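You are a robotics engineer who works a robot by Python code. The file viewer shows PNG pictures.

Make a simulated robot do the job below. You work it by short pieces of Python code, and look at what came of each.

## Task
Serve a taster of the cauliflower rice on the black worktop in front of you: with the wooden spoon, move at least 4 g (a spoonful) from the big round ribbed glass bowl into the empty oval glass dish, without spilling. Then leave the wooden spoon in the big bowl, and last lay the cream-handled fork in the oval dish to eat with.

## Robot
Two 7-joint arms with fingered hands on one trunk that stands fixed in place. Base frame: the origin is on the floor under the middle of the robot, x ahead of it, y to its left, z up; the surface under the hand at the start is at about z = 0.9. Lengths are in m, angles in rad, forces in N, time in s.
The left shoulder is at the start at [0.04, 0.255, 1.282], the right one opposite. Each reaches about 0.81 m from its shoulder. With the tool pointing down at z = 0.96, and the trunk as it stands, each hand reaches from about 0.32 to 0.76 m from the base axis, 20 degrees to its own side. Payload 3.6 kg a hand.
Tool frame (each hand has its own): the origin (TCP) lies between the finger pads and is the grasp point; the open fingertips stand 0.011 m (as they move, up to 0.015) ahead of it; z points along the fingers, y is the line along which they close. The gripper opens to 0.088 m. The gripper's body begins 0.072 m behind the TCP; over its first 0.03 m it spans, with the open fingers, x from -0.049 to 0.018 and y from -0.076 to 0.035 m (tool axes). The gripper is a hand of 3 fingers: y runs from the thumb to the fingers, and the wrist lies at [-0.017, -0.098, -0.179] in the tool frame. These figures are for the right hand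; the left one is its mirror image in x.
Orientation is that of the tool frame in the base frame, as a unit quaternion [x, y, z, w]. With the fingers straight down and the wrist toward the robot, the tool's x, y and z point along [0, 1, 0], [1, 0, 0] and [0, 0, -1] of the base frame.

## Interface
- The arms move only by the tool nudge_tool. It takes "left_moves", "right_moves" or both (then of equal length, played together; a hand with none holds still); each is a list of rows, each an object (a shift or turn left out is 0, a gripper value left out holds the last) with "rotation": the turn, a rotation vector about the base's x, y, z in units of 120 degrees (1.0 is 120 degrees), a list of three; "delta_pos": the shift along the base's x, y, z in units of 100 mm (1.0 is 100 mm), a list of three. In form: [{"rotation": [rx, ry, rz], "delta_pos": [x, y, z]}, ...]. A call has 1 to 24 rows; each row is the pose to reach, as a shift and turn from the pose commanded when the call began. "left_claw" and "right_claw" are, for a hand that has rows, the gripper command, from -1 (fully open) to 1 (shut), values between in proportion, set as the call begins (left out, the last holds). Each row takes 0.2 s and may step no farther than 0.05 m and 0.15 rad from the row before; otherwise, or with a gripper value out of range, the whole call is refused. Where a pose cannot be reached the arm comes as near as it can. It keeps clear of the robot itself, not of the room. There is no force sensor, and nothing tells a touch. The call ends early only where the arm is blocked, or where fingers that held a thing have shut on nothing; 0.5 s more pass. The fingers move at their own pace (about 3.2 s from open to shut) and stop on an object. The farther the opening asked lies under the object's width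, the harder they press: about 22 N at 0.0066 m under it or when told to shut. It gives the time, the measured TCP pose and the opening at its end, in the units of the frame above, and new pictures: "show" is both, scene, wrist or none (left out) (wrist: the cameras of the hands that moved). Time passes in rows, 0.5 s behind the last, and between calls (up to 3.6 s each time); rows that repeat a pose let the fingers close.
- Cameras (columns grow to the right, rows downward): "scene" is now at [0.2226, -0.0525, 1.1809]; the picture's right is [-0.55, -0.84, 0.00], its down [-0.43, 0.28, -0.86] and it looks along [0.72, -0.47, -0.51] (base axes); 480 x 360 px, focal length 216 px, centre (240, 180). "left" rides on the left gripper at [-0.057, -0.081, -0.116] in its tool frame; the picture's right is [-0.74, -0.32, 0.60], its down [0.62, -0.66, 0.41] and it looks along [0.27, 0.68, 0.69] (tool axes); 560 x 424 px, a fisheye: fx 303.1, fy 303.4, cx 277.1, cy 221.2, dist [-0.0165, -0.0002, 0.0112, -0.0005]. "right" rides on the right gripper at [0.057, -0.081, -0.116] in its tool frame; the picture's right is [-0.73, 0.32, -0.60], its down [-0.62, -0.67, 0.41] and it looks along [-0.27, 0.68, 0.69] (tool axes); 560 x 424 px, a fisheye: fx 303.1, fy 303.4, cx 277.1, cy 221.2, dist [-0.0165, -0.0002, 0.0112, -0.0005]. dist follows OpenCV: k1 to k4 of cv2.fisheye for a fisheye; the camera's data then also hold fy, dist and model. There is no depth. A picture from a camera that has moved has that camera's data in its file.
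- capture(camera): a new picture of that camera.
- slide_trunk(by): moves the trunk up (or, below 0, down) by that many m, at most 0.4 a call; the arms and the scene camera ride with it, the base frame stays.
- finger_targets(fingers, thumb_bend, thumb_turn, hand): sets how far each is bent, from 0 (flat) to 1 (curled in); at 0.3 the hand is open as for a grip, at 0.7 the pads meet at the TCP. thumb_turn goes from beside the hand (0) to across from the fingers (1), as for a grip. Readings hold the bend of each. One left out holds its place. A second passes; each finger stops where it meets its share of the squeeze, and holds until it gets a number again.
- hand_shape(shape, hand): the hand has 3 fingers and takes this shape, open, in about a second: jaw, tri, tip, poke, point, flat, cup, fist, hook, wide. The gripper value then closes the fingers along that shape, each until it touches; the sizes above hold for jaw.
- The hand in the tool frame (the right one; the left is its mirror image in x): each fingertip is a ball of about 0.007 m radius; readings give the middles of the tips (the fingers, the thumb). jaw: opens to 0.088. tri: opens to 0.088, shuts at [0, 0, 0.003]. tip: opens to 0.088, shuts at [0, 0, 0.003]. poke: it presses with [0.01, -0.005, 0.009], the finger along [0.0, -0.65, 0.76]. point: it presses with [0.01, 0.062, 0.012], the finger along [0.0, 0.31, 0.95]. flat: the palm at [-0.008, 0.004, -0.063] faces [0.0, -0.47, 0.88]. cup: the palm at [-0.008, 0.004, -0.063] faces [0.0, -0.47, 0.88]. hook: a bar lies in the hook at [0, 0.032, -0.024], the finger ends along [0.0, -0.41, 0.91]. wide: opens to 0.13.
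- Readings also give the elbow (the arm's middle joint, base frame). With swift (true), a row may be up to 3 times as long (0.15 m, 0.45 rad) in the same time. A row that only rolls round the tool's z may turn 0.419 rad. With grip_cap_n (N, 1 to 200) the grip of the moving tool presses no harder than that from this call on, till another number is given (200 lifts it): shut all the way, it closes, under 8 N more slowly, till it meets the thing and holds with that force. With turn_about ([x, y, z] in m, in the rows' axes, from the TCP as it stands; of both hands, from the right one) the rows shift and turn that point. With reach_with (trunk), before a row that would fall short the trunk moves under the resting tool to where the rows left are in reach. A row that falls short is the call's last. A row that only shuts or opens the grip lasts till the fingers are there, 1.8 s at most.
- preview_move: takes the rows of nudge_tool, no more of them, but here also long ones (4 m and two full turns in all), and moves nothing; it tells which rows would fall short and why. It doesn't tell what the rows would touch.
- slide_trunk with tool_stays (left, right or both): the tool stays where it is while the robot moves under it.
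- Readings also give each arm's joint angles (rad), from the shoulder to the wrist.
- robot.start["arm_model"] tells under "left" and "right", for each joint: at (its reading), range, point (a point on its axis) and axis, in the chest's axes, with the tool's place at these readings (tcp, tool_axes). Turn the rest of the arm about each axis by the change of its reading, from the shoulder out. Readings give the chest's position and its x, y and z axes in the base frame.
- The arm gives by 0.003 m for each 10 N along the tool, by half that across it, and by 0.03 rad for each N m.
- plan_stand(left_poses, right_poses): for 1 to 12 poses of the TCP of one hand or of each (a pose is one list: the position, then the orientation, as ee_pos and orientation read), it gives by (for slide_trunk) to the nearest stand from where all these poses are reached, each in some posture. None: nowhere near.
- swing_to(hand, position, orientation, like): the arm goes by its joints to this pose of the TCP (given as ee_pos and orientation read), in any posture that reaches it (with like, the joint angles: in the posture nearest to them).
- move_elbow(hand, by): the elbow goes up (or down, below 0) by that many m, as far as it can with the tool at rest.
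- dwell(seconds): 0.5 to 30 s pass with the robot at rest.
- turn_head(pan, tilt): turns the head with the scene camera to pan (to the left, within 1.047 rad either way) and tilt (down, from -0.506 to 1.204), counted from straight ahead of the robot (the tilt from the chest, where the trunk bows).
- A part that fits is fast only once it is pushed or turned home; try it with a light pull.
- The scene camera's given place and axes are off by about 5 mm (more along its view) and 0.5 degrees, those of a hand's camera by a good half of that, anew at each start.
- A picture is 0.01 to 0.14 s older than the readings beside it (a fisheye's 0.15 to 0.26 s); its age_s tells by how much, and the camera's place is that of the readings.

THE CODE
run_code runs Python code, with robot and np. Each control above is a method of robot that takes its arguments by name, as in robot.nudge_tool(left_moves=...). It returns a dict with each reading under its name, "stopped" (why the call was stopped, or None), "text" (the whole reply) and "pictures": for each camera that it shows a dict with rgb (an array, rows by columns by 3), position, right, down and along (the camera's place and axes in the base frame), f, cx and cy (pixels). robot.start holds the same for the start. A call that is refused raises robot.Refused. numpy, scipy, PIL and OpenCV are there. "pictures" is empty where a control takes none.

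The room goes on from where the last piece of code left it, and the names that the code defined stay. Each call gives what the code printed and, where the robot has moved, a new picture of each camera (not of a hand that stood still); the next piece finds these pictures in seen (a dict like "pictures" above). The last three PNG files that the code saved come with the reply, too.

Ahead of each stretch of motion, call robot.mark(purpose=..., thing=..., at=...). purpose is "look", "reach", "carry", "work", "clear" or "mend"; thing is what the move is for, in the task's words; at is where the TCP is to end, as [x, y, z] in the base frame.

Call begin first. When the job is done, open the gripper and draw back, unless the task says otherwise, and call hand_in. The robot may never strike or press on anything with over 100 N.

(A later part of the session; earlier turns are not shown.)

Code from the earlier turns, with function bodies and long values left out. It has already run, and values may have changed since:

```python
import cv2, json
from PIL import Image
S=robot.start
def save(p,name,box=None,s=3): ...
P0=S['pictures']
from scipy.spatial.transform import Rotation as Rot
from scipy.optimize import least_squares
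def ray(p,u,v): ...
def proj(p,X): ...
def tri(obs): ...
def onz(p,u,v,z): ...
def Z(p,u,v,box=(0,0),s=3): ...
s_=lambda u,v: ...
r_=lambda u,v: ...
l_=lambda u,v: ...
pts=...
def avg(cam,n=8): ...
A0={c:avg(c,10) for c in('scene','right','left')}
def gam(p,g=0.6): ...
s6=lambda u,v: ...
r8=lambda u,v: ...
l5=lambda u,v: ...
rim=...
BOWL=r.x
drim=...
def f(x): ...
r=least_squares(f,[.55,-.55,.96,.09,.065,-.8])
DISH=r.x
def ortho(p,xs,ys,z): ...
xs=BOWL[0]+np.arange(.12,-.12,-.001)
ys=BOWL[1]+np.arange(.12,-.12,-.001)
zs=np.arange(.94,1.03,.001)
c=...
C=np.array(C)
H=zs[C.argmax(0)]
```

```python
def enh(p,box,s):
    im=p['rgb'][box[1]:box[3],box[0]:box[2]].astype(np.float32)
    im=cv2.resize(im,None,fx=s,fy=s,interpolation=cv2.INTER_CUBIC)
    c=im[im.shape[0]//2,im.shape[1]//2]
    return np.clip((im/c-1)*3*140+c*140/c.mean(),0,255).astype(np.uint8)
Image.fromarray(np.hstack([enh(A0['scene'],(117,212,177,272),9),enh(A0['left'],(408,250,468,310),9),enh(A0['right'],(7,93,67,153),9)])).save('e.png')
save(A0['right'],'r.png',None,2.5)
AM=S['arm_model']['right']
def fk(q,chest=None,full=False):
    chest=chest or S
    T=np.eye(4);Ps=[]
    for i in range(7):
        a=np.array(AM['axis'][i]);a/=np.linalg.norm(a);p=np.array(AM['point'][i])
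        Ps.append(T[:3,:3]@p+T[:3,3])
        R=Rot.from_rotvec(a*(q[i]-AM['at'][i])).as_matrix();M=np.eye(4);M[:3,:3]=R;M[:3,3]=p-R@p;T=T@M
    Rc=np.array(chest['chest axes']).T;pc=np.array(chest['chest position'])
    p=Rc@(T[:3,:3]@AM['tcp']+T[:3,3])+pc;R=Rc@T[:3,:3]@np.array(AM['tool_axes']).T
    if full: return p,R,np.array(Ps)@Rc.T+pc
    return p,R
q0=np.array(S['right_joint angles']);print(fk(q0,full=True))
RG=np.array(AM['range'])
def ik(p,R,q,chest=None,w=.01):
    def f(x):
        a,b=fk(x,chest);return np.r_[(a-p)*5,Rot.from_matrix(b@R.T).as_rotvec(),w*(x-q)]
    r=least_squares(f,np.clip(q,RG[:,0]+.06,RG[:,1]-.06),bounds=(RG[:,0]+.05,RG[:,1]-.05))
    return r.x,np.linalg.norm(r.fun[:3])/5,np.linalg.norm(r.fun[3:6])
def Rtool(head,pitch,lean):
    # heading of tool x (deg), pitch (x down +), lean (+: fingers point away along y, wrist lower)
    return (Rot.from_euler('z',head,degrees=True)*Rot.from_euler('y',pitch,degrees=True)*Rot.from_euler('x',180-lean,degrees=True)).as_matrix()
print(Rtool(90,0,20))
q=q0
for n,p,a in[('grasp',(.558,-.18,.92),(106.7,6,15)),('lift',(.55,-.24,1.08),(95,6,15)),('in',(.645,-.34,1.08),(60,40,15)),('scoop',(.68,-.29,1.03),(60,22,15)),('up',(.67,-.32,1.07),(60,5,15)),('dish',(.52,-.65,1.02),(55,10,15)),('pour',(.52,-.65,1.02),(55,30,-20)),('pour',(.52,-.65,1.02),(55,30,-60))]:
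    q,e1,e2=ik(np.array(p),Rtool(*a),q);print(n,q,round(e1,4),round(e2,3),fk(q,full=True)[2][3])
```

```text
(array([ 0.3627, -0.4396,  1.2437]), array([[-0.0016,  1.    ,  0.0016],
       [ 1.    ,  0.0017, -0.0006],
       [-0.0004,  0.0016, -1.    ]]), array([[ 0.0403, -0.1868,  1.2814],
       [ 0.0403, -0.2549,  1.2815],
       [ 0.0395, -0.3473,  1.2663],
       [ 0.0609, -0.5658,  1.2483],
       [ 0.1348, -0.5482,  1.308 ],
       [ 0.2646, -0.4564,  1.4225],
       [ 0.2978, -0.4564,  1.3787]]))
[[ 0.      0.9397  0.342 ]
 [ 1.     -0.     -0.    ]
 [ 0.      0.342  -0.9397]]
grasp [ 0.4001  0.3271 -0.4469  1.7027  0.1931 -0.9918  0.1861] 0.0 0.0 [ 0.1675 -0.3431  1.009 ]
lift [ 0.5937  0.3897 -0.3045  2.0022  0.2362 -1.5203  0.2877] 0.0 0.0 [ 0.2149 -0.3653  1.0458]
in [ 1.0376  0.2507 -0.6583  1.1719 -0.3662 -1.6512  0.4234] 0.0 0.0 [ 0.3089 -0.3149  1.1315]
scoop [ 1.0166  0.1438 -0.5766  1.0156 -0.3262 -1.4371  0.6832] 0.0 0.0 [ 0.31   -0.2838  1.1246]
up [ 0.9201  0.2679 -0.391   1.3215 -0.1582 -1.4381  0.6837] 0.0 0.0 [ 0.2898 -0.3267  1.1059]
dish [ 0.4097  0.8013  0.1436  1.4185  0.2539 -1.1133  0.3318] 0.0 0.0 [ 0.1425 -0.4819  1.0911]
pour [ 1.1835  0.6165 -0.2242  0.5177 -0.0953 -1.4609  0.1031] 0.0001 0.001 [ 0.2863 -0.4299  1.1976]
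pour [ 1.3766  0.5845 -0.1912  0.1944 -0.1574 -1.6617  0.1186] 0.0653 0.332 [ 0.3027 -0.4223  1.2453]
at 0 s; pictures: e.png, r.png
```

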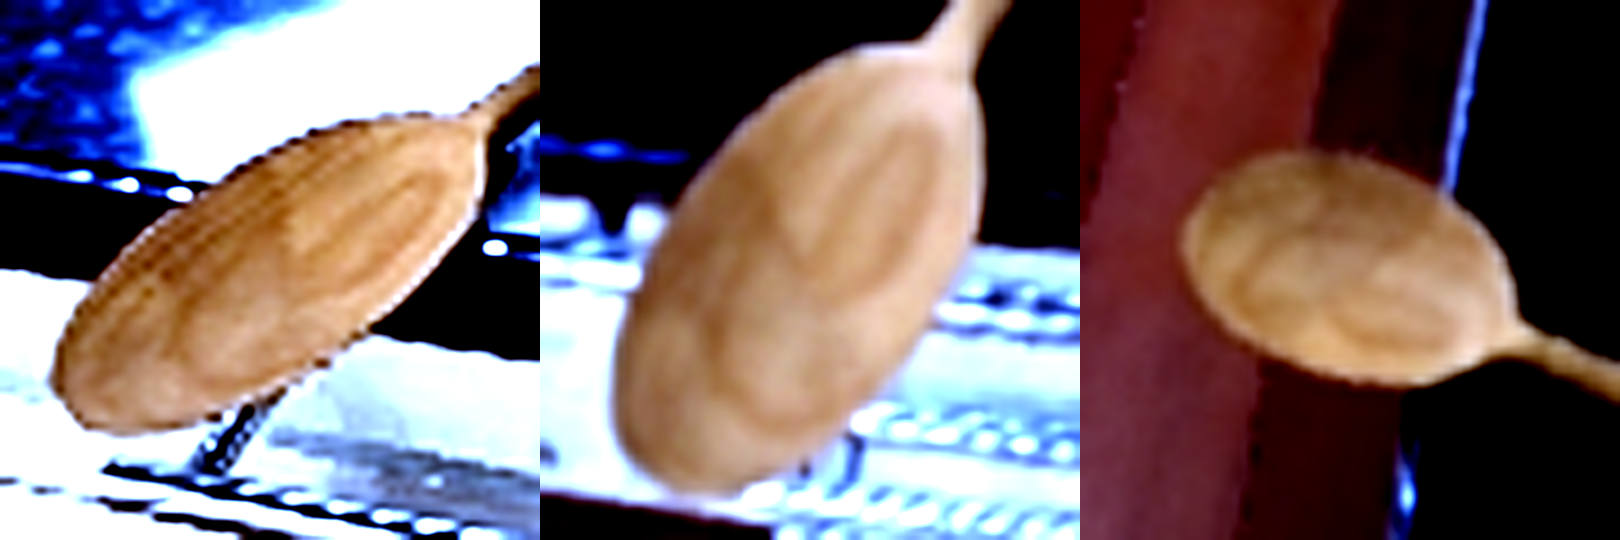

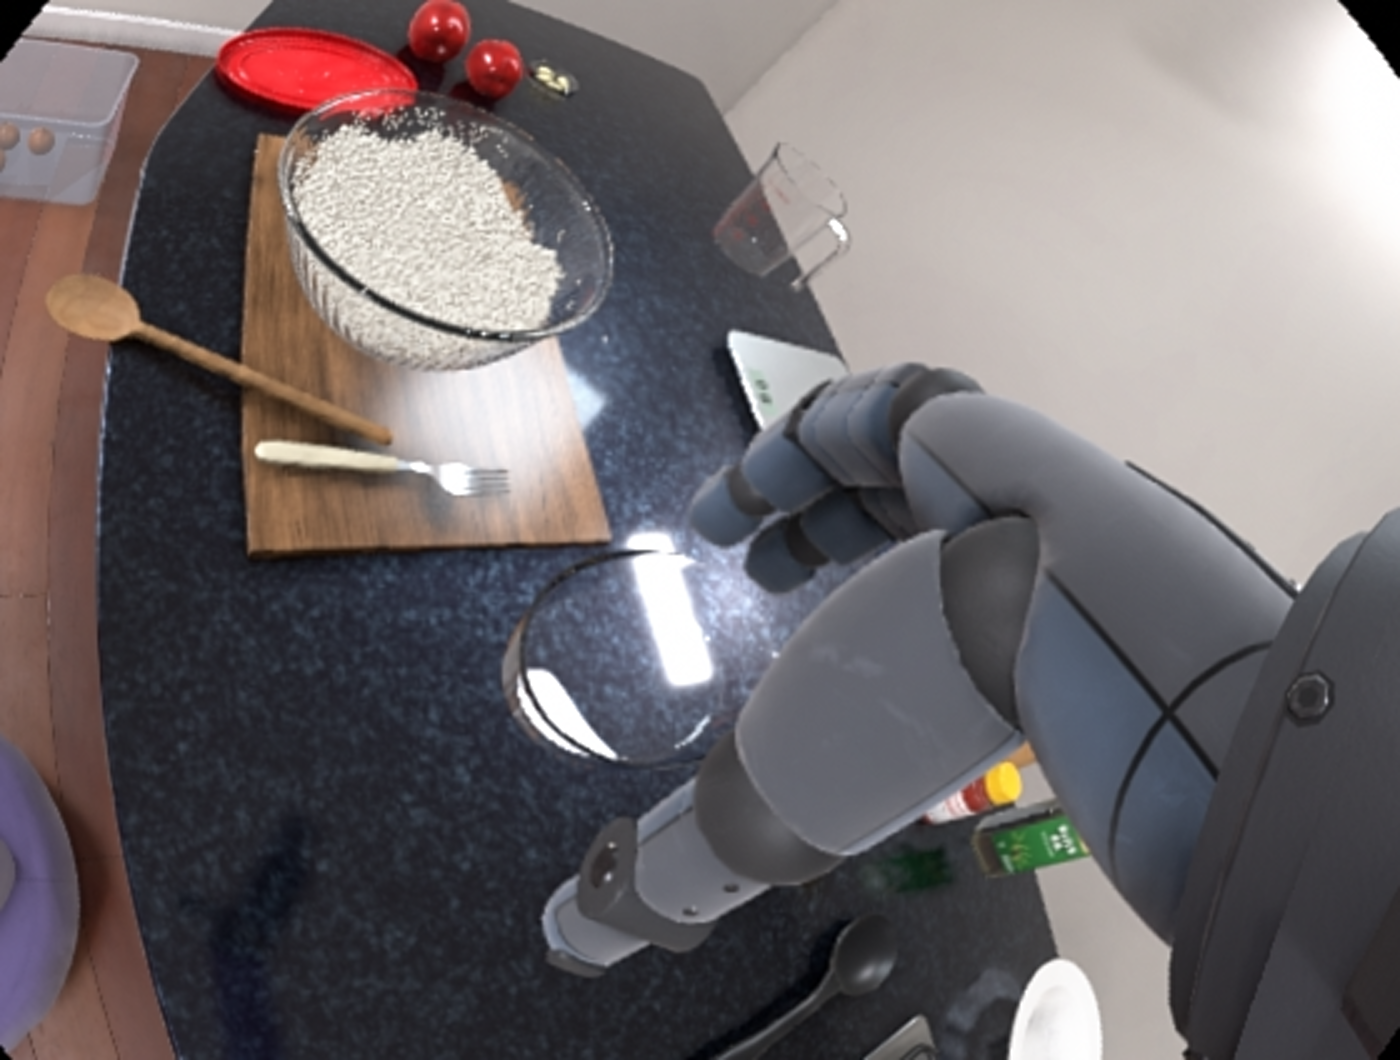

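```python
es=lambda u,v:Z(A0['scene'],u,v,(117,212),9)
el=lambda u,v:Z(A0['left'],u-540,v,(408,250),9)
er=lambda u,v:Z(A0['right'],u-1080,v,(7,93),9)
print(tri([es(285,218),el(778,190)]),tri([es(435,180),el(925,128)]),tri([es(178,350),el(712,345),er(1240,285)]),tri([es(318,287),el(828,303)]))
outl=[es(*a) for a in[(52,385),(85,315),(150,248),(220,195),(300,148),(380,119),(440,115),(485,170),(465,225),(400,290),(300,358),(200,412),(120,433),(70,420)]]+\
[el(*a) for a in[(880,43),(800,65),(730,120),(660,215),(622,310),(618,410),(660,475),(730,492),(800,460),(880,385),(945,290),(980,190),(977,100)]]+\
[er(*a) for a in[(1182,240),(1205,185),(1290,150),(1380,165),(1460,205),(1505,265),(1470,370),(1400,387),(1300,368),(1220,315)]]
def onpl(o,c,n):
    a,d=ray(*o);return a+d*((c-a)@n)/(d@n)
def f(x):
    R=Rot.from_euler('ZYX',x[3:6],degrees=True).as_matrix();o=[]
    for q in outl:
        d=R.T@(onpl(q,x[:3],R[:,2])-x[:3]);o.append((np.hypot(d[0]/x[6],d[1]/x[7])-1)*.03)
    return o
r=least_squares(f,[.526,-.069,.907,106,5,0,.042,.026]);print(r.x,np.abs(r.fun).max())

CMD={'p':np.array(S['right_ee_pos']),'R':Rot.from_quat(S['right_orientation'])}
def rows_of(poses):
    return [{'delta_pos':((np.array(p)-CMD['p'])*10).tolist(),'rotation':((Rot.from_matrix(R)*CMD['R'].inv()).as_rotvec()/np.radians(120)).tolist()} for p,R in poses]
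def steps(poses):
    pp=[CMD['p']]+[np.array(p) for p,R in poses];RR=[CMD['R']]+[Rot.from_matrix(R) for p,R in poses]
    return max(np.linalg.norm(a-b) for a,b in zip(pp,pp[1:])),max((a*b.inv()).magnitude() for a,b in zip(RR,RR[1:]))
LAST=S
def play(poses,claw=None,**kw):
    global LAST
    a=dict(right_moves=rows_of(poses),**kw)
    if claw is not None:a['right_claw']=claw
    r=robot.nudge_tool(**a);LAST=r
    CMD['p']=np.array(poses[-1][0]);CMD['R']=Rot.from_matrix(poses[-1][1])
    print('t',r['time'],'stopped',r['stopped'],'pos',r['right_ee_pos'],'err',np.array(r['right_ee_pos'])-CMD['p'],'rot',(Rot.from_quat(r['right_orientation'])*CMD['R'].inv()).as_rotvec(),'w',r['right_width'],'tips',r['right_fingertips'],'q',r['right_joint angles'],'elbow',r['right_elbow'])
    if r['stopped']: print(r['text'])
    return r
from scipy.spatial.transform import Slerp
from scipy.interpolate import PchipInterpolator
def path(wps,n,ease=True):
    P=[CMD['p']]+[np.array(p) for p,R in wps];RR=Rot.concatenate([CMD['R']]+[Rot.from_matrix(R) for p,R in wps])
    d=[0]+[max(np.linalg.norm(P[i+1]-P[i]),(RR[i+1]*RR[i].inv()).magnitude()*.25,1e-4) for i in range(len(wps))]
    s=np.cumsum(d);s/=s[-1];t=np.arange(1,n+1)/n
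    if ease:t=.35*t+.65*(3*t**2-2*t**3)
    t=np.clip(t,0,1)
    return list(zip(PchipInterpolator(s,np.array(P))(t),Slerp(s,RR)(t).as_matrix()))
E=np.array([.5975,-.3114,.9331]);N=np.array([.5394,-.1086,.9109]);u=(N-E)/np.linalg.norm(N-E)
G=E+.15*u;print(G,u)
RGp=Rtool(106,4,6)
pre=G+np.array([-.03,-.01,.075])
pl=path([(pre,RGp)],13);print(steps(pl));print(robot.preview_move(right_moves=rows_of(pl+[(G,RGp)]))['text'])
```

```text
(array([ 0.5419, -0.0711,  0.9049]), [array([ 1.1, -0.4]), array([-1. ,  0.8])]) (array([ 0.5331, -0.0972,  0.9078]), [array([ 0.6, -0.2]), array([-0.5,  0.4])]) (array([ 0.5218, -0.0469,  0.8995]), [array([1.5, 0.6]), array([1.3, 5. ]), array([ 3.5, -3.2])]) (array([ 0.5212, -0.0695,  0.904 ]), [array([-0.4,  0.2]), array([ 0.4, -0.3])])
[  0.5285  -0.0671   0.9074 107.7027   2.6213  -4.5892   0.0422   0.0242] 0.0025646877706470518
[ 0.5564 -0.168   0.9174] [-0.2739  0.956  -0.1047]
(np.float64(0.04048015949542247), 0.03146985273723062)
every row is in reach
right fingertips at the last pose, as now bent (base frame): [[0.601, -0.142, 0.921], [0.607, -0.161, 0.923], [0.506, -0.18, 0.913]]
at 0 s; pictures: scene
```

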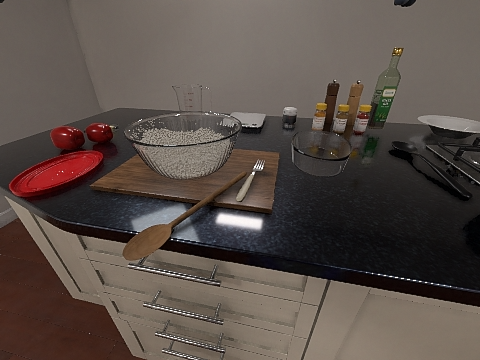

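```python
robot.mark(purpose='reach',thing='wooden spoon',at=G.tolist())
r=play(pl,claw=0.25)
A1={c:avg(c,5) for c in('scene','right','left')}
def draw(p,name,marks,box=None,s=3,g=.7):
    im=gam(p,g);box=box or (0,0,im.shape[1],im.shape[0])
    im=cv2.resize(np.ascontiguousarray(im[box[1]:box[3],box[0]:box[2]]),None,fx=s,fy=s,interpolation=cv2.INTER_CUBIC)
    for X,col in marks:
        for a,b in proj(p,np.array(X)): cv2.circle(im,(int(round((a-box[0]+.5)*s-.5)),int(round((b-box[1]+.5)*s-.5))),3,col,-1)
    Image.fromarray(im).save(name)
def tips(r=None):
    r=r or LAST
    return Rot.from_quat(r['right_orientation']).apply(r['right_fingertips'])+r['right_ee_pos']
mk=[([E+u*t for t in np.arange(0,.3,.03)],(0,255,0)),(tips(),(255,0,0))]
draw(A1['right'],'r.png',mk,None,3);draw(A1['scene'],'s.png',mk,(110,95,370,275),6);draw(A1['left'],'l.png',mk,(320,20,560,320),5)
```

```text
t 4.6 stopped None pos [0.525, -0.1756, 0.9932] err [-0.0014  0.0024  0.0008] rot [ 0.0018  0.0046 -0.0043] w 0.0334 tips [[0.0096, 0.0246, 0.0027], [-0.0096, 0.0245, 0.0027], [0.0009, -0.0252, 0.0015]] q [0.682, 0.571, -0.73, 1.918, 0.433, -1.342, 0.534] elbow [0.215, -0.4075, 1.0754]
at 5 s; pictures: scene, right, r.png, s.png, l.png
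```

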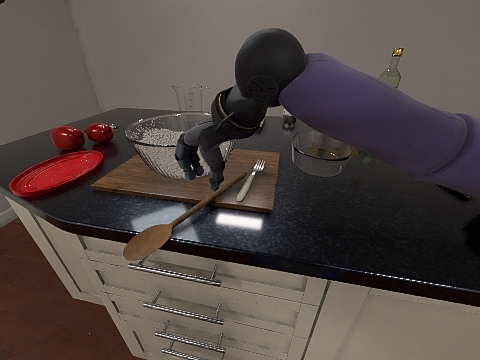

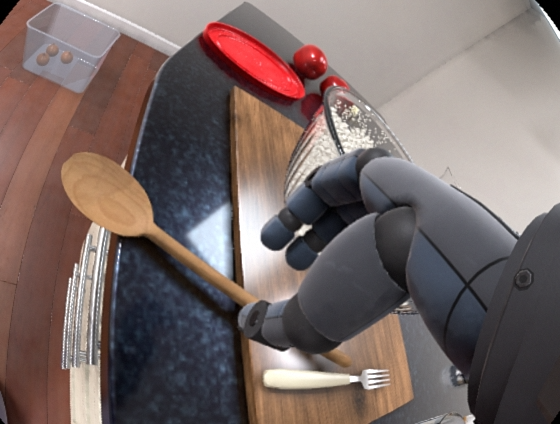

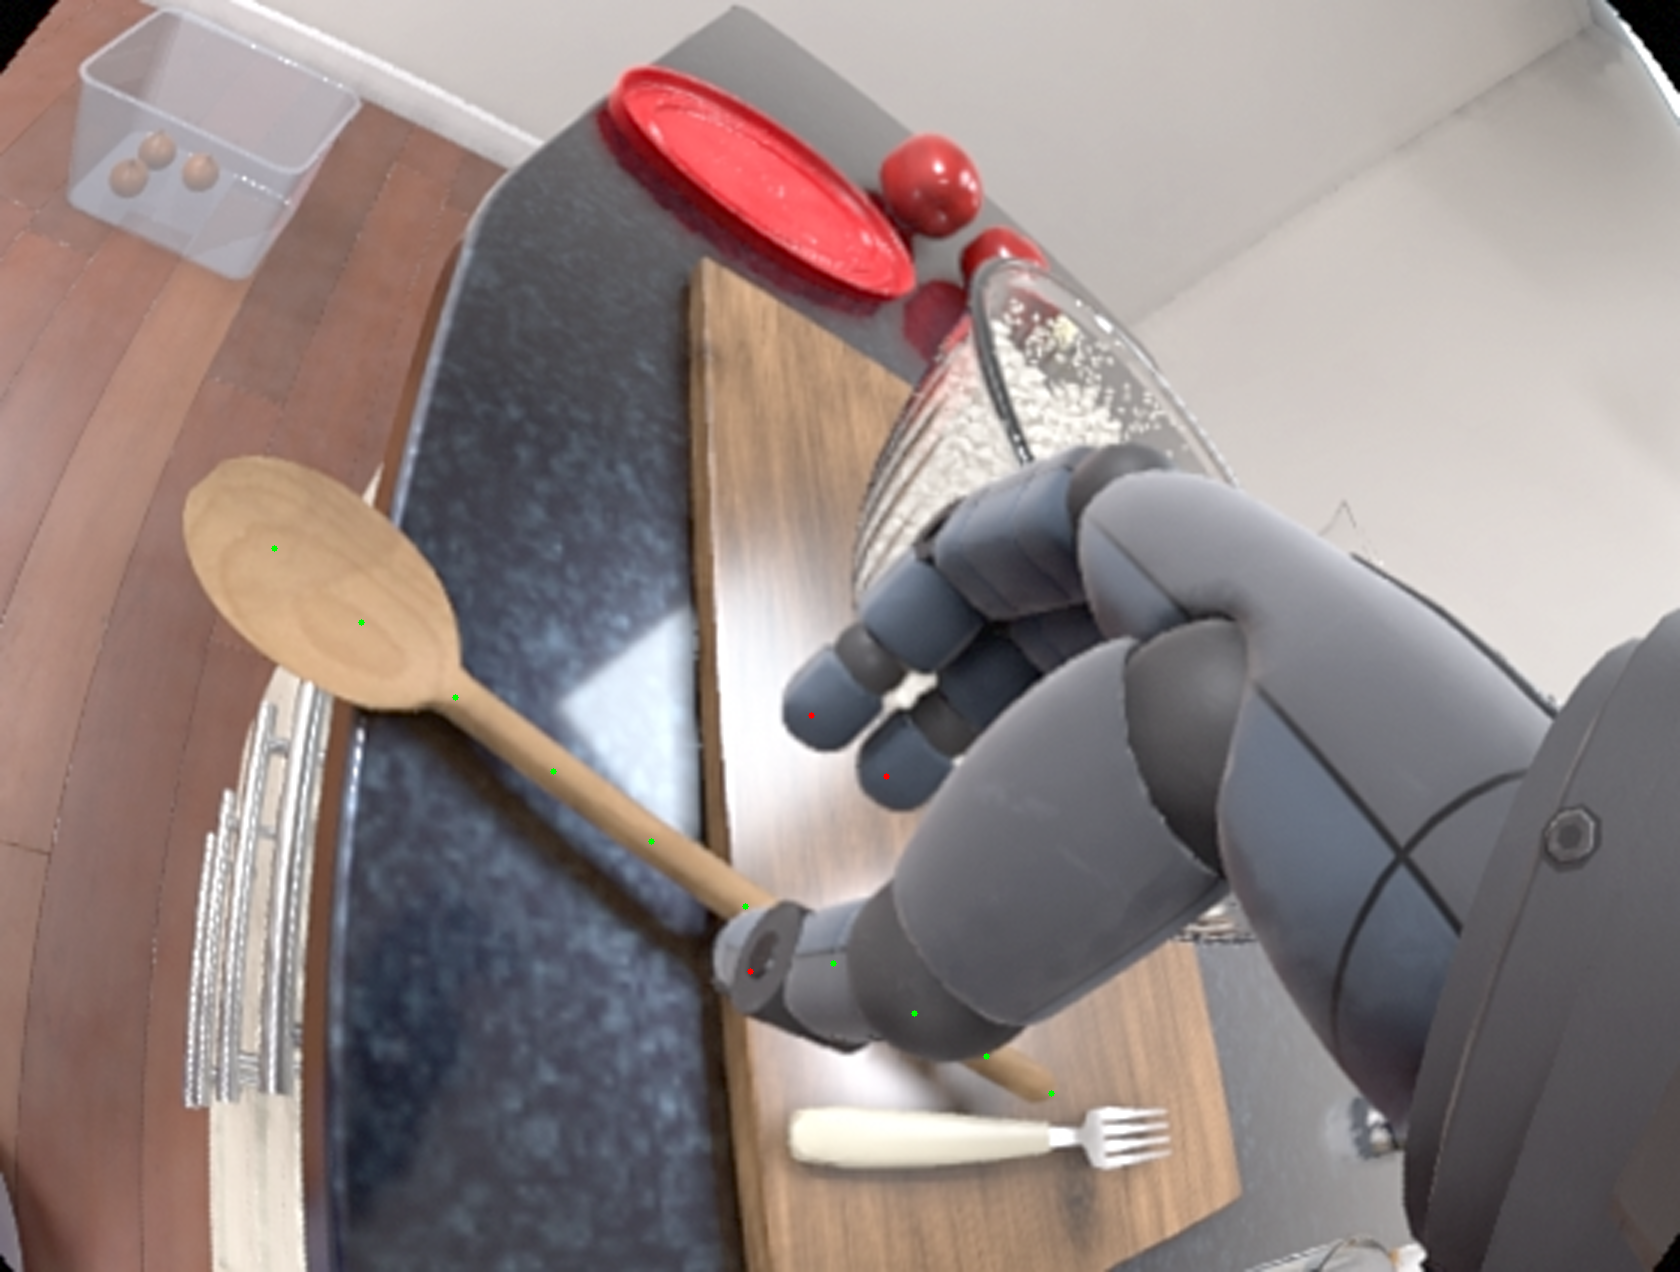

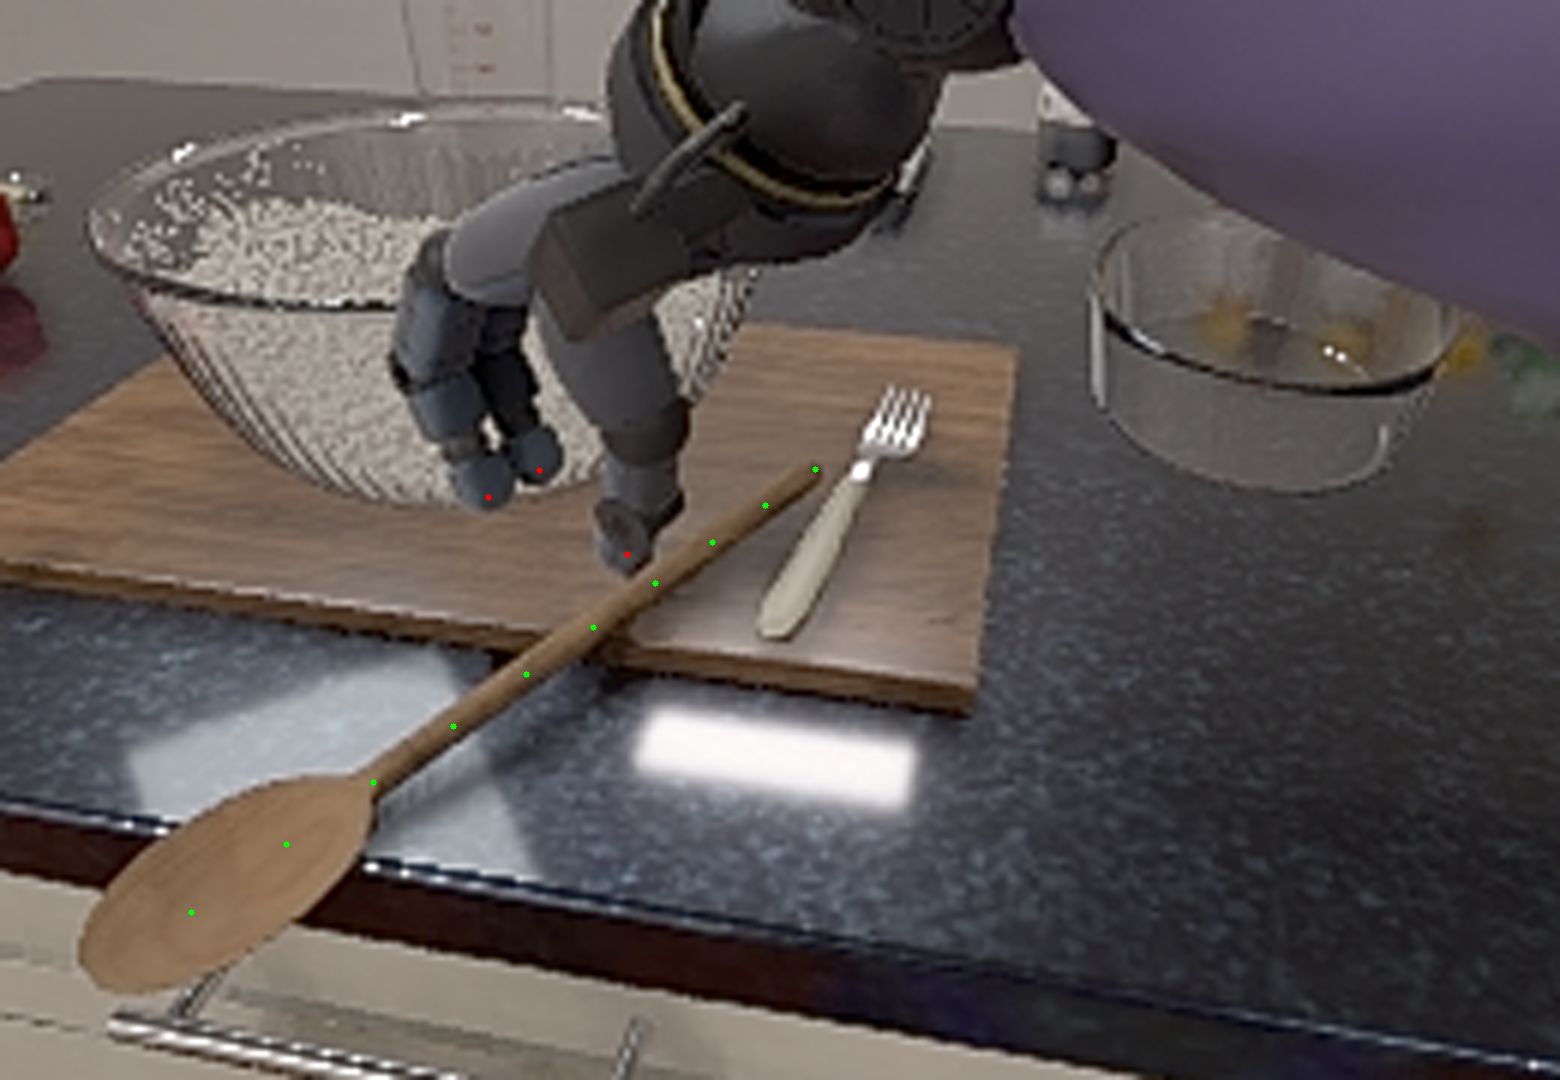

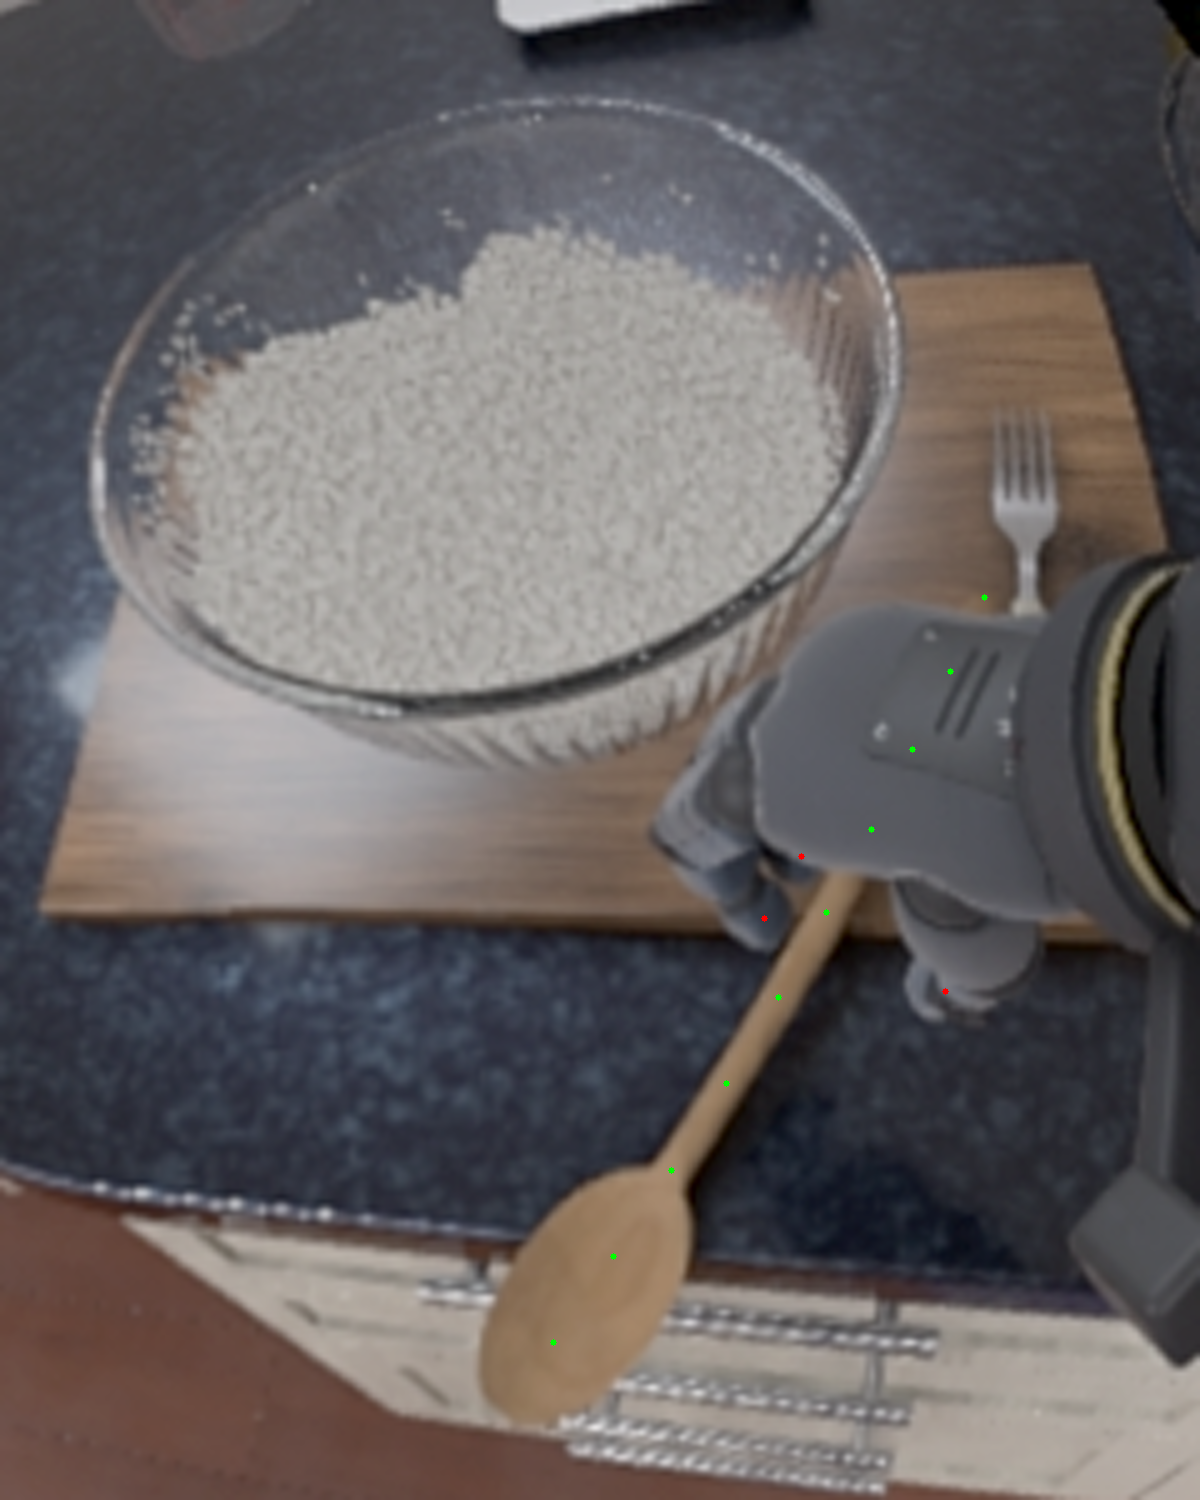

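```python
r1=lambda u,v:Z(A1['right'],u,v,(0,0),3)
s1=lambda u,v:Z(A1['scene'],u,v,(110,95),6)
l1=lambda u,v:Z(A1['left'],u,v,(320,20),5)
for c in('scene','right','left'):
    P0[c]['id']=(c,0);A0[c]['id']=(c,0);A1[c]['id']=(c,1)
OB={'board FL':[s_(272,557),r_(414,214),l5(42,910),r1(706,258)],
'board FR':[s6(972,689),r_(397,881)],
'board BR':[s6(1016,347),r8(517,208),l5(1090,267),r1(1241,1194)],
'spoon end':[s6(813,467),r_(624,700),l5(981,604),r1(1046,1089)],
'spoon neck':[s6(365,787),r_(220,524),l5(670,1183),r1(450,688)],
'spoon grainA':[es(285,218),el(778,190),r1(372,545)],
'fork end':[s6(770,631),r_(410,721),l5(1015,898),r1(791,1136)],
'fork neck':[s6(855,480),r_(637,742),l5(1028,602),r1(1049,1137)],
'fork tip':[s6(910,390),r_(815,769),l5(1022,413),r1(1171,1134)],
}
# fingertips with known place
KN=[(tips()[0],r1(817,712)),(tips()[1],r1(892,772)),(tips()[0],s1(484,490)),(tips()[1],s1(537,463)),(tips()[2],s1(627,553)),(tips()[0],l1(760,923)),(tips()[2],l1(934,995))]
def adj(p,m):
    B=np.array([p['right'],p['down'],p['along']]).T
    B2=B@Rot.from_rotvec(m[3:]).as_matrix();q=dict(p)
    q['position']=p['position']+B@m[:3];q['right'],q['down'],q['along']=B2.T;return q
def BA(OB,KN):
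    cams=['scene','right','left'];ids=sorted({o[0]['id'] for v in OB.values() for o in v}|{o[0]['id'] for X,o in KN});ks=list(OB)
    def un(x): return x[:18].reshape(3,6),x[18:18+6*len(ids)].reshape(-1,6),x[18+6*len(ids):].reshape(-1,3)
    sg=np.array([[.004,.004,.007,.007,.007,.007],[.0025]*3+[.005]*3,[.0025]*3+[.005]*3])
    def f(x):
        M,Nn,X=un(x);o=[(M/sg).ravel(),(Nn/np.array([.0008]*3+[.002]*3)).ravel()]
        g=lambda p:adj(p,M[cams.index(p['id'][0])]+Nn[ids.index(p['id'])])
        for k,Xk in zip(ks,X):
            for p,a,b in OB[k]: o.append((proj(g(p),Xk)[0]-[a,b])/.5)
        for Xk,(p,a,b) in KN:o.append((proj(g(p),Xk)[0]-[a,b])/(2.5 if p['id'][0]=='right' else 1))
        return np.concatenate(o)
    r=least_squares(f,np.r_[np.zeros(18+6*len(ids)),np.concatenate([tri(OB[k])[0] for k in ks])],loss='soft_l1',x_scale=.003)
    M,Nn,X=un(r.x);print(r.cost,M);return dict(zip(cams,M)),dict(zip(ks,X))
MM,XX=BA(OB,KN)
for k in XX:print(k,XX[k],tri([o for o in OB[k] if o[0]['id'][0]=='right'])[0] if k not in('board FR','spoon grainA') else '')
C_=lambda o:(adj(o[0],MM[o[0]['id'][0]]),o[1],o[2])
for z in(.898,.902,.906): print(z,onz(*C_(s6(969,712)),z))
outl2=[C_(o) for o in outl+[r1(*a) for a in[(184,520),(192,487),(225,461),(270,457),(330,480),(390,525),(440,585),(458,640),(400,711),(340,700),(270,660),(215,598)]]]
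def f(x):
    R=Rot.from_euler('ZYX',x[3:6],degrees=True).as_matrix();o=[]
    for q in outl2:
        d=R.T@(onpl(q,x[:3],R[:,2])-x[:3]);o.append((np.hypot(d[0]/x[6],d[1]/x[7])-1)*.03)
    return o
r=least_squares(f,[.526,-.069,.907,106,5,0,.042,.026]);print(r.x,np.abs(r.fun).max());HEAD0=r.x
rim2=[C_(o) for o in rim+[r1(*a) for a in[(980,300),(1010,265),(1100,325),(1180,410),(1020,440)]]]
def f(x): return [np.linalg.norm(onz(*o,x[2])[:2]-x[:2])-x[3] for o in rim2]
r=least_squares(f,BOWL,loss='soft_l1',f_scale=.001);print('bowl',r.x,np.round(r.fun,4));BOWL=r.x
def f(x):
    o=[]
    for q in drim:
        d=onz(*C_(q),x[2])[:2]-x[:2];c,s=np.cos(x[5]),np.sin(x[5])
        a=d@[c,s];b=d@[-s,c];o.append((np.hypot(a/x[3],b/x[4])-1)*.07)
    return o
r=least_squares(f,DISH);print('dish',r.x);DISH=r.x
```

```text
20.198282305556926 [[-0.0011 -0.0003  0.0049 -0.0042  0.0013  0.0039]
 [-0.001   0.001  -0.0003  0.0003  0.0005 -0.0007]
 [-0.0002 -0.0004 -0.0015 -0.0021  0.0001 -0.0023]]
board FL [0.7662 0.0028 0.9156] [0.7672 0.0031 0.9164]
board FR [ 0.4734 -0.2891  0.912 ] 
board BR [ 0.6723 -0.4872  0.9139] [ 0.6743 -0.4876  0.9136]
spoon end [ 0.5977 -0.3103  0.9313] [ 0.5988 -0.3101  0.9319]
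spoon neck [ 0.5381 -0.1088  0.9116] [ 0.541  -0.1079  0.9099]
spoon grainA [ 0.5354 -0.0716  0.9225] 
fork end [ 0.5278 -0.2462  0.9175] [ 0.5297 -0.2467  0.9172]
fork neck [ 0.5902 -0.3262  0.9251] [ 0.5916 -0.3262  0.9254]
fork tip [ 0.6421 -0.3946  0.9255] [ 0.6438 -0.3952  0.9257]
0.898 [ 0.4777 -0.2927  0.898 ]
0.902 [ 0.4741 -0.2893  0.902 ]
0.906 [ 0.4705 -0.2859  0.906 ]
[  0.5273  -0.0681   0.9084 108.2756   1.4121  -3.4091   0.042    0.0247] 0.002775360248250738
bowl [ 0.7288 -0.226   1.0264  0.133 ] [ 0.0006  0.005  -0.0003  0.0044  0.0009  0.0005  0.0007 -0.0014 -0.0004  0.0012  0.0003 -0.0023 -0.0081  0.0013  0.0009 -0.0013 -0.0005  0.0009
 -0.0006 -0.0007 -0.     -0.0003  0.0006 -0.      0.0013  0.0027 -0.0002 -0.0044  0.0001 -0.0001  0.0007 -0.0008 -0.0016  0.0011  0.0003 -0.0086
 -0.0069 -0.0004]
dish [ 0.5826 -0.5511  0.9617  0.1139  0.077  -0.752 ]
at 5 s; pictures: none, as the robot has not moved
```

```python
del OB['spoon grainA']
MM,XX=BA(OB,KN)
for k in XX:print(k,XX[k])
cal=lambda p,c:adj(p,MM[c])
xs=np.arange(.57,.485,-.0002);ys=np.arange(-.015,-.125,-.0002)
T=[]
for p,c in[(A1['right'],'right'),(A0['right'],'right'),(A1['scene'],'scene'),(A1['left'],'left')]:
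    im=ortho(cal(p,c),xs,ys,.908).astype(np.float32);cc=im[170:250,230:310].mean((0,1))
    im=np.clip((im/cc-1)*4*140+cc*140/cc.mean(),0,255).astype(np.uint8);im[::50,::4]=0;im[::4,::50]=0;T.append(im)
Image.fromarray(cv2.resize(np.vstack([np.hstack(T[:2]),np.hstack(T[2:])]),None,fx=1.4,fy=1.4)).save('e.png')
save(A1['right'],'r.png',(45,135,195,265),8)
```

```text
8.529818698404371 [[-0.0009  0.0008  0.005  -0.002   0.0011  0.0035]
 [-0.0008  0.0006 -0.0007 -0.0008 -0.0001 -0.0004]
 [ 0.0002 -0.0005 -0.0012 -0.0021  0.0001 -0.0023]]
board FL [0.7655 0.0025 0.916 ]
board FR [ 0.4732 -0.289   0.912 ]
board BR [ 0.672  -0.4871  0.914 ]
spoon end [ 0.5974 -0.3103  0.9315]
spoon neck [ 0.5379 -0.1087  0.9119]
fork end [ 0.5277 -0.2462  0.9177]
fork neck [ 0.59   -0.3262  0.9253]
fork tip [ 0.6418 -0.3946  0.9256]
at 5 s; pictures: e.png, r.png
```

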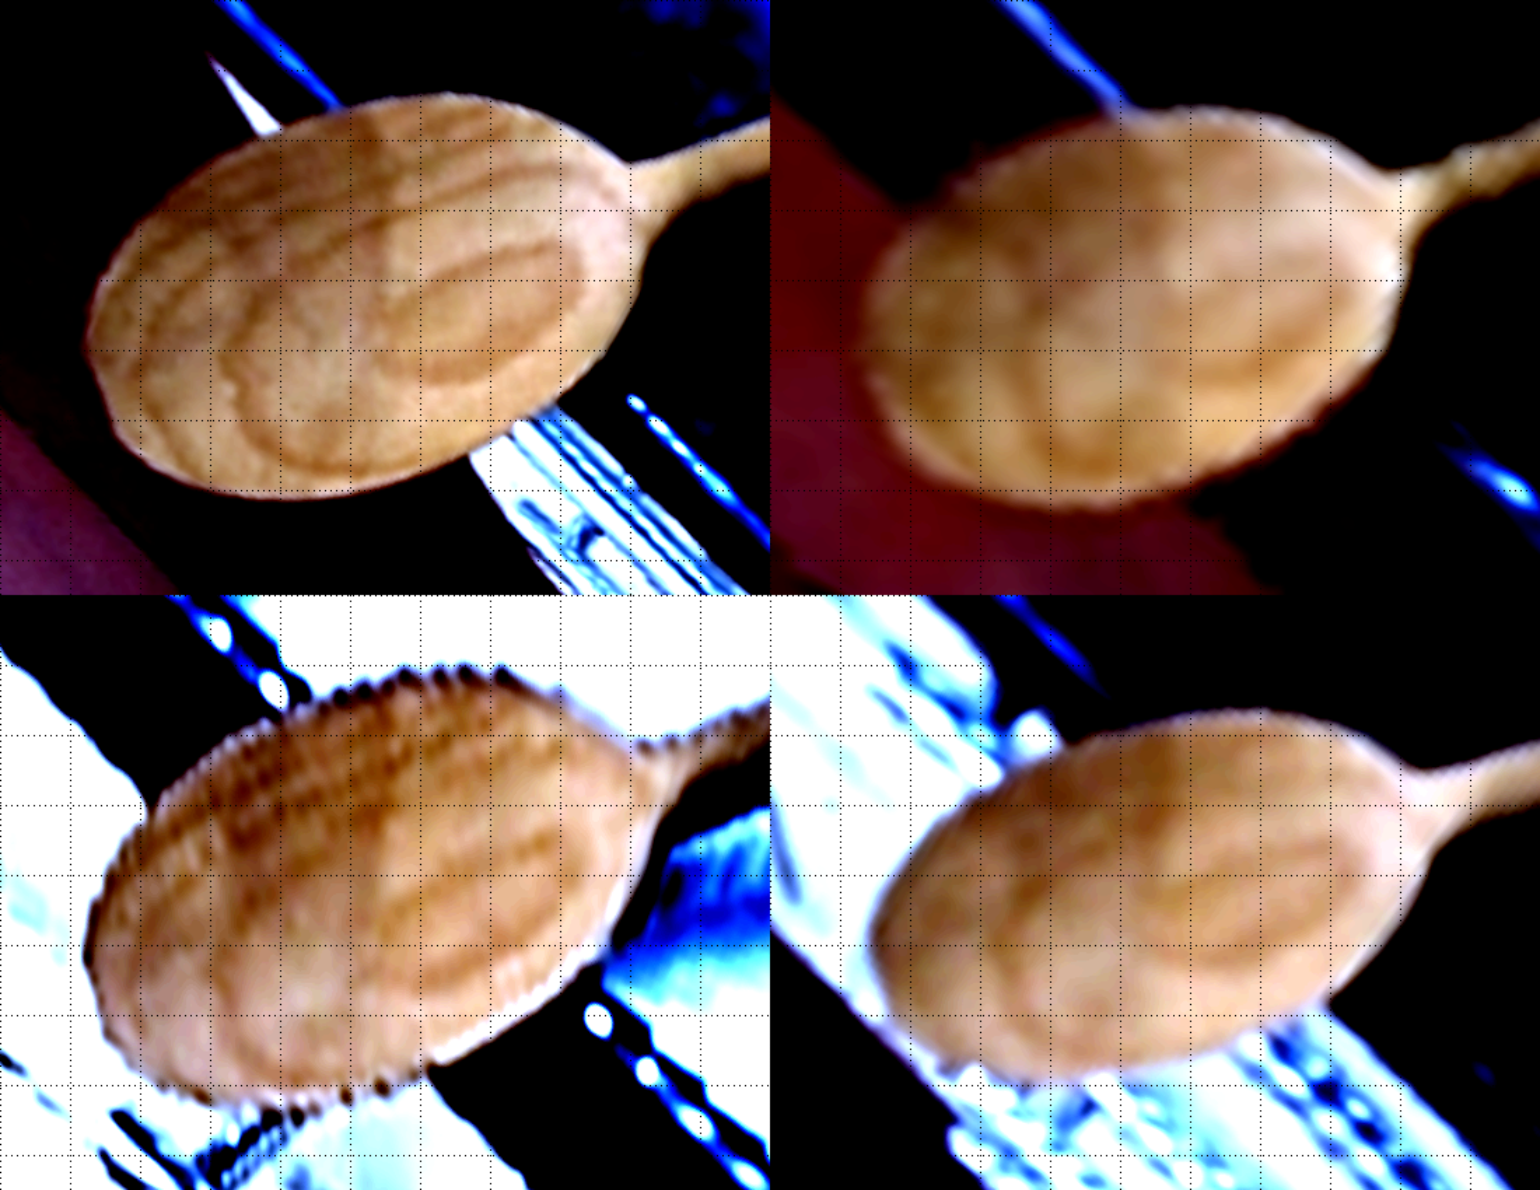

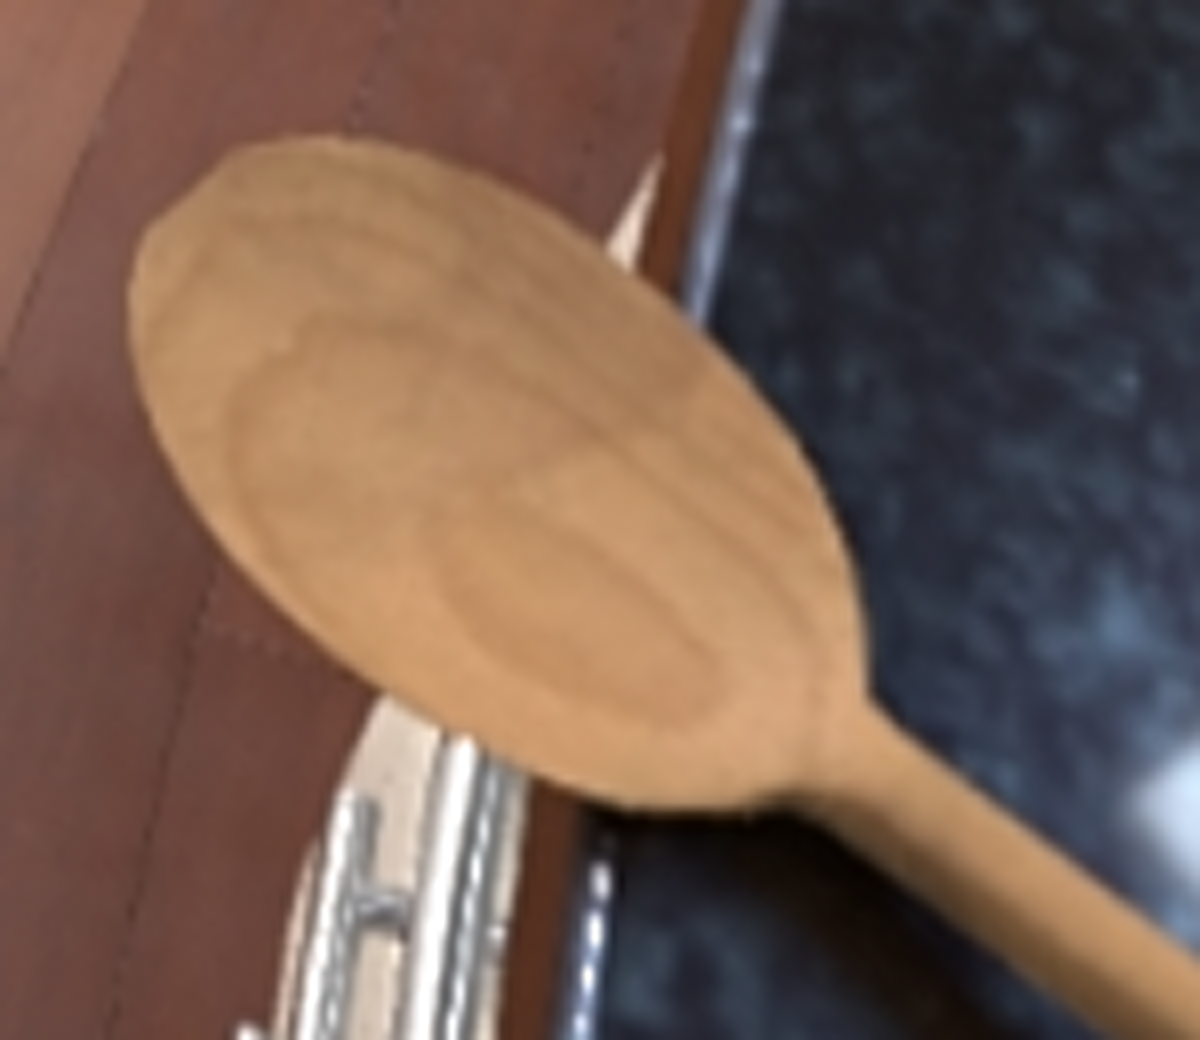

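```python
CMD['p']=np.array(LAST['right_ee_pos'])
E=np.array([.5978,-.3102,.9315]);N=np.array([.539,-.1085,.9113]);u=(N-E)/np.linalg.norm(N-E)
G=E+.15*u;RGp=Rtool(106.3,5,5);print(G)
robot.mark(purpose='reach',thing='wooden spoon',at=G.tolist())
pl=path([(G+[-.003,-.001,.028],RGp),(G,RGp)],7);print(steps(pl))
r=play(pl)
def look(n=4): return {c:cal(avg(c,n),c) for c in('scene','right','left')}
A2=look()
mk=[([E+u*t for t in np.arange(0,.3,.03)],(0,255,0)),(tips(),(255,0,0))]
draw(A2['right'],'r.png',mk,None,3);draw(A2['scene'],'s.png',mk,(110,95,370,275),6)
```

```text
[ 0.556  -0.1669  0.9171]
(np.float64(0.01539731467845818), 0.00705559434822203)
t 6.2 stopped None pos [0.5567, -0.1663, 0.9189] err [0.0007 0.0006 0.0018] rot [ 0.0048 -0.0011  0.0006] w 0.0334 tips [[0.0096, 0.0246, 0.0027], [-0.0096, 0.0245, 0.0027], [0.0009, -0.0252, 0.0015]] q [0.654, 0.476, -0.789, 1.642, 0.347, -1.124, 0.476] elbow [0.2178, -0.3801, 1.0592]
at 6 s; pictures: scene, right, r.png, s.png
```

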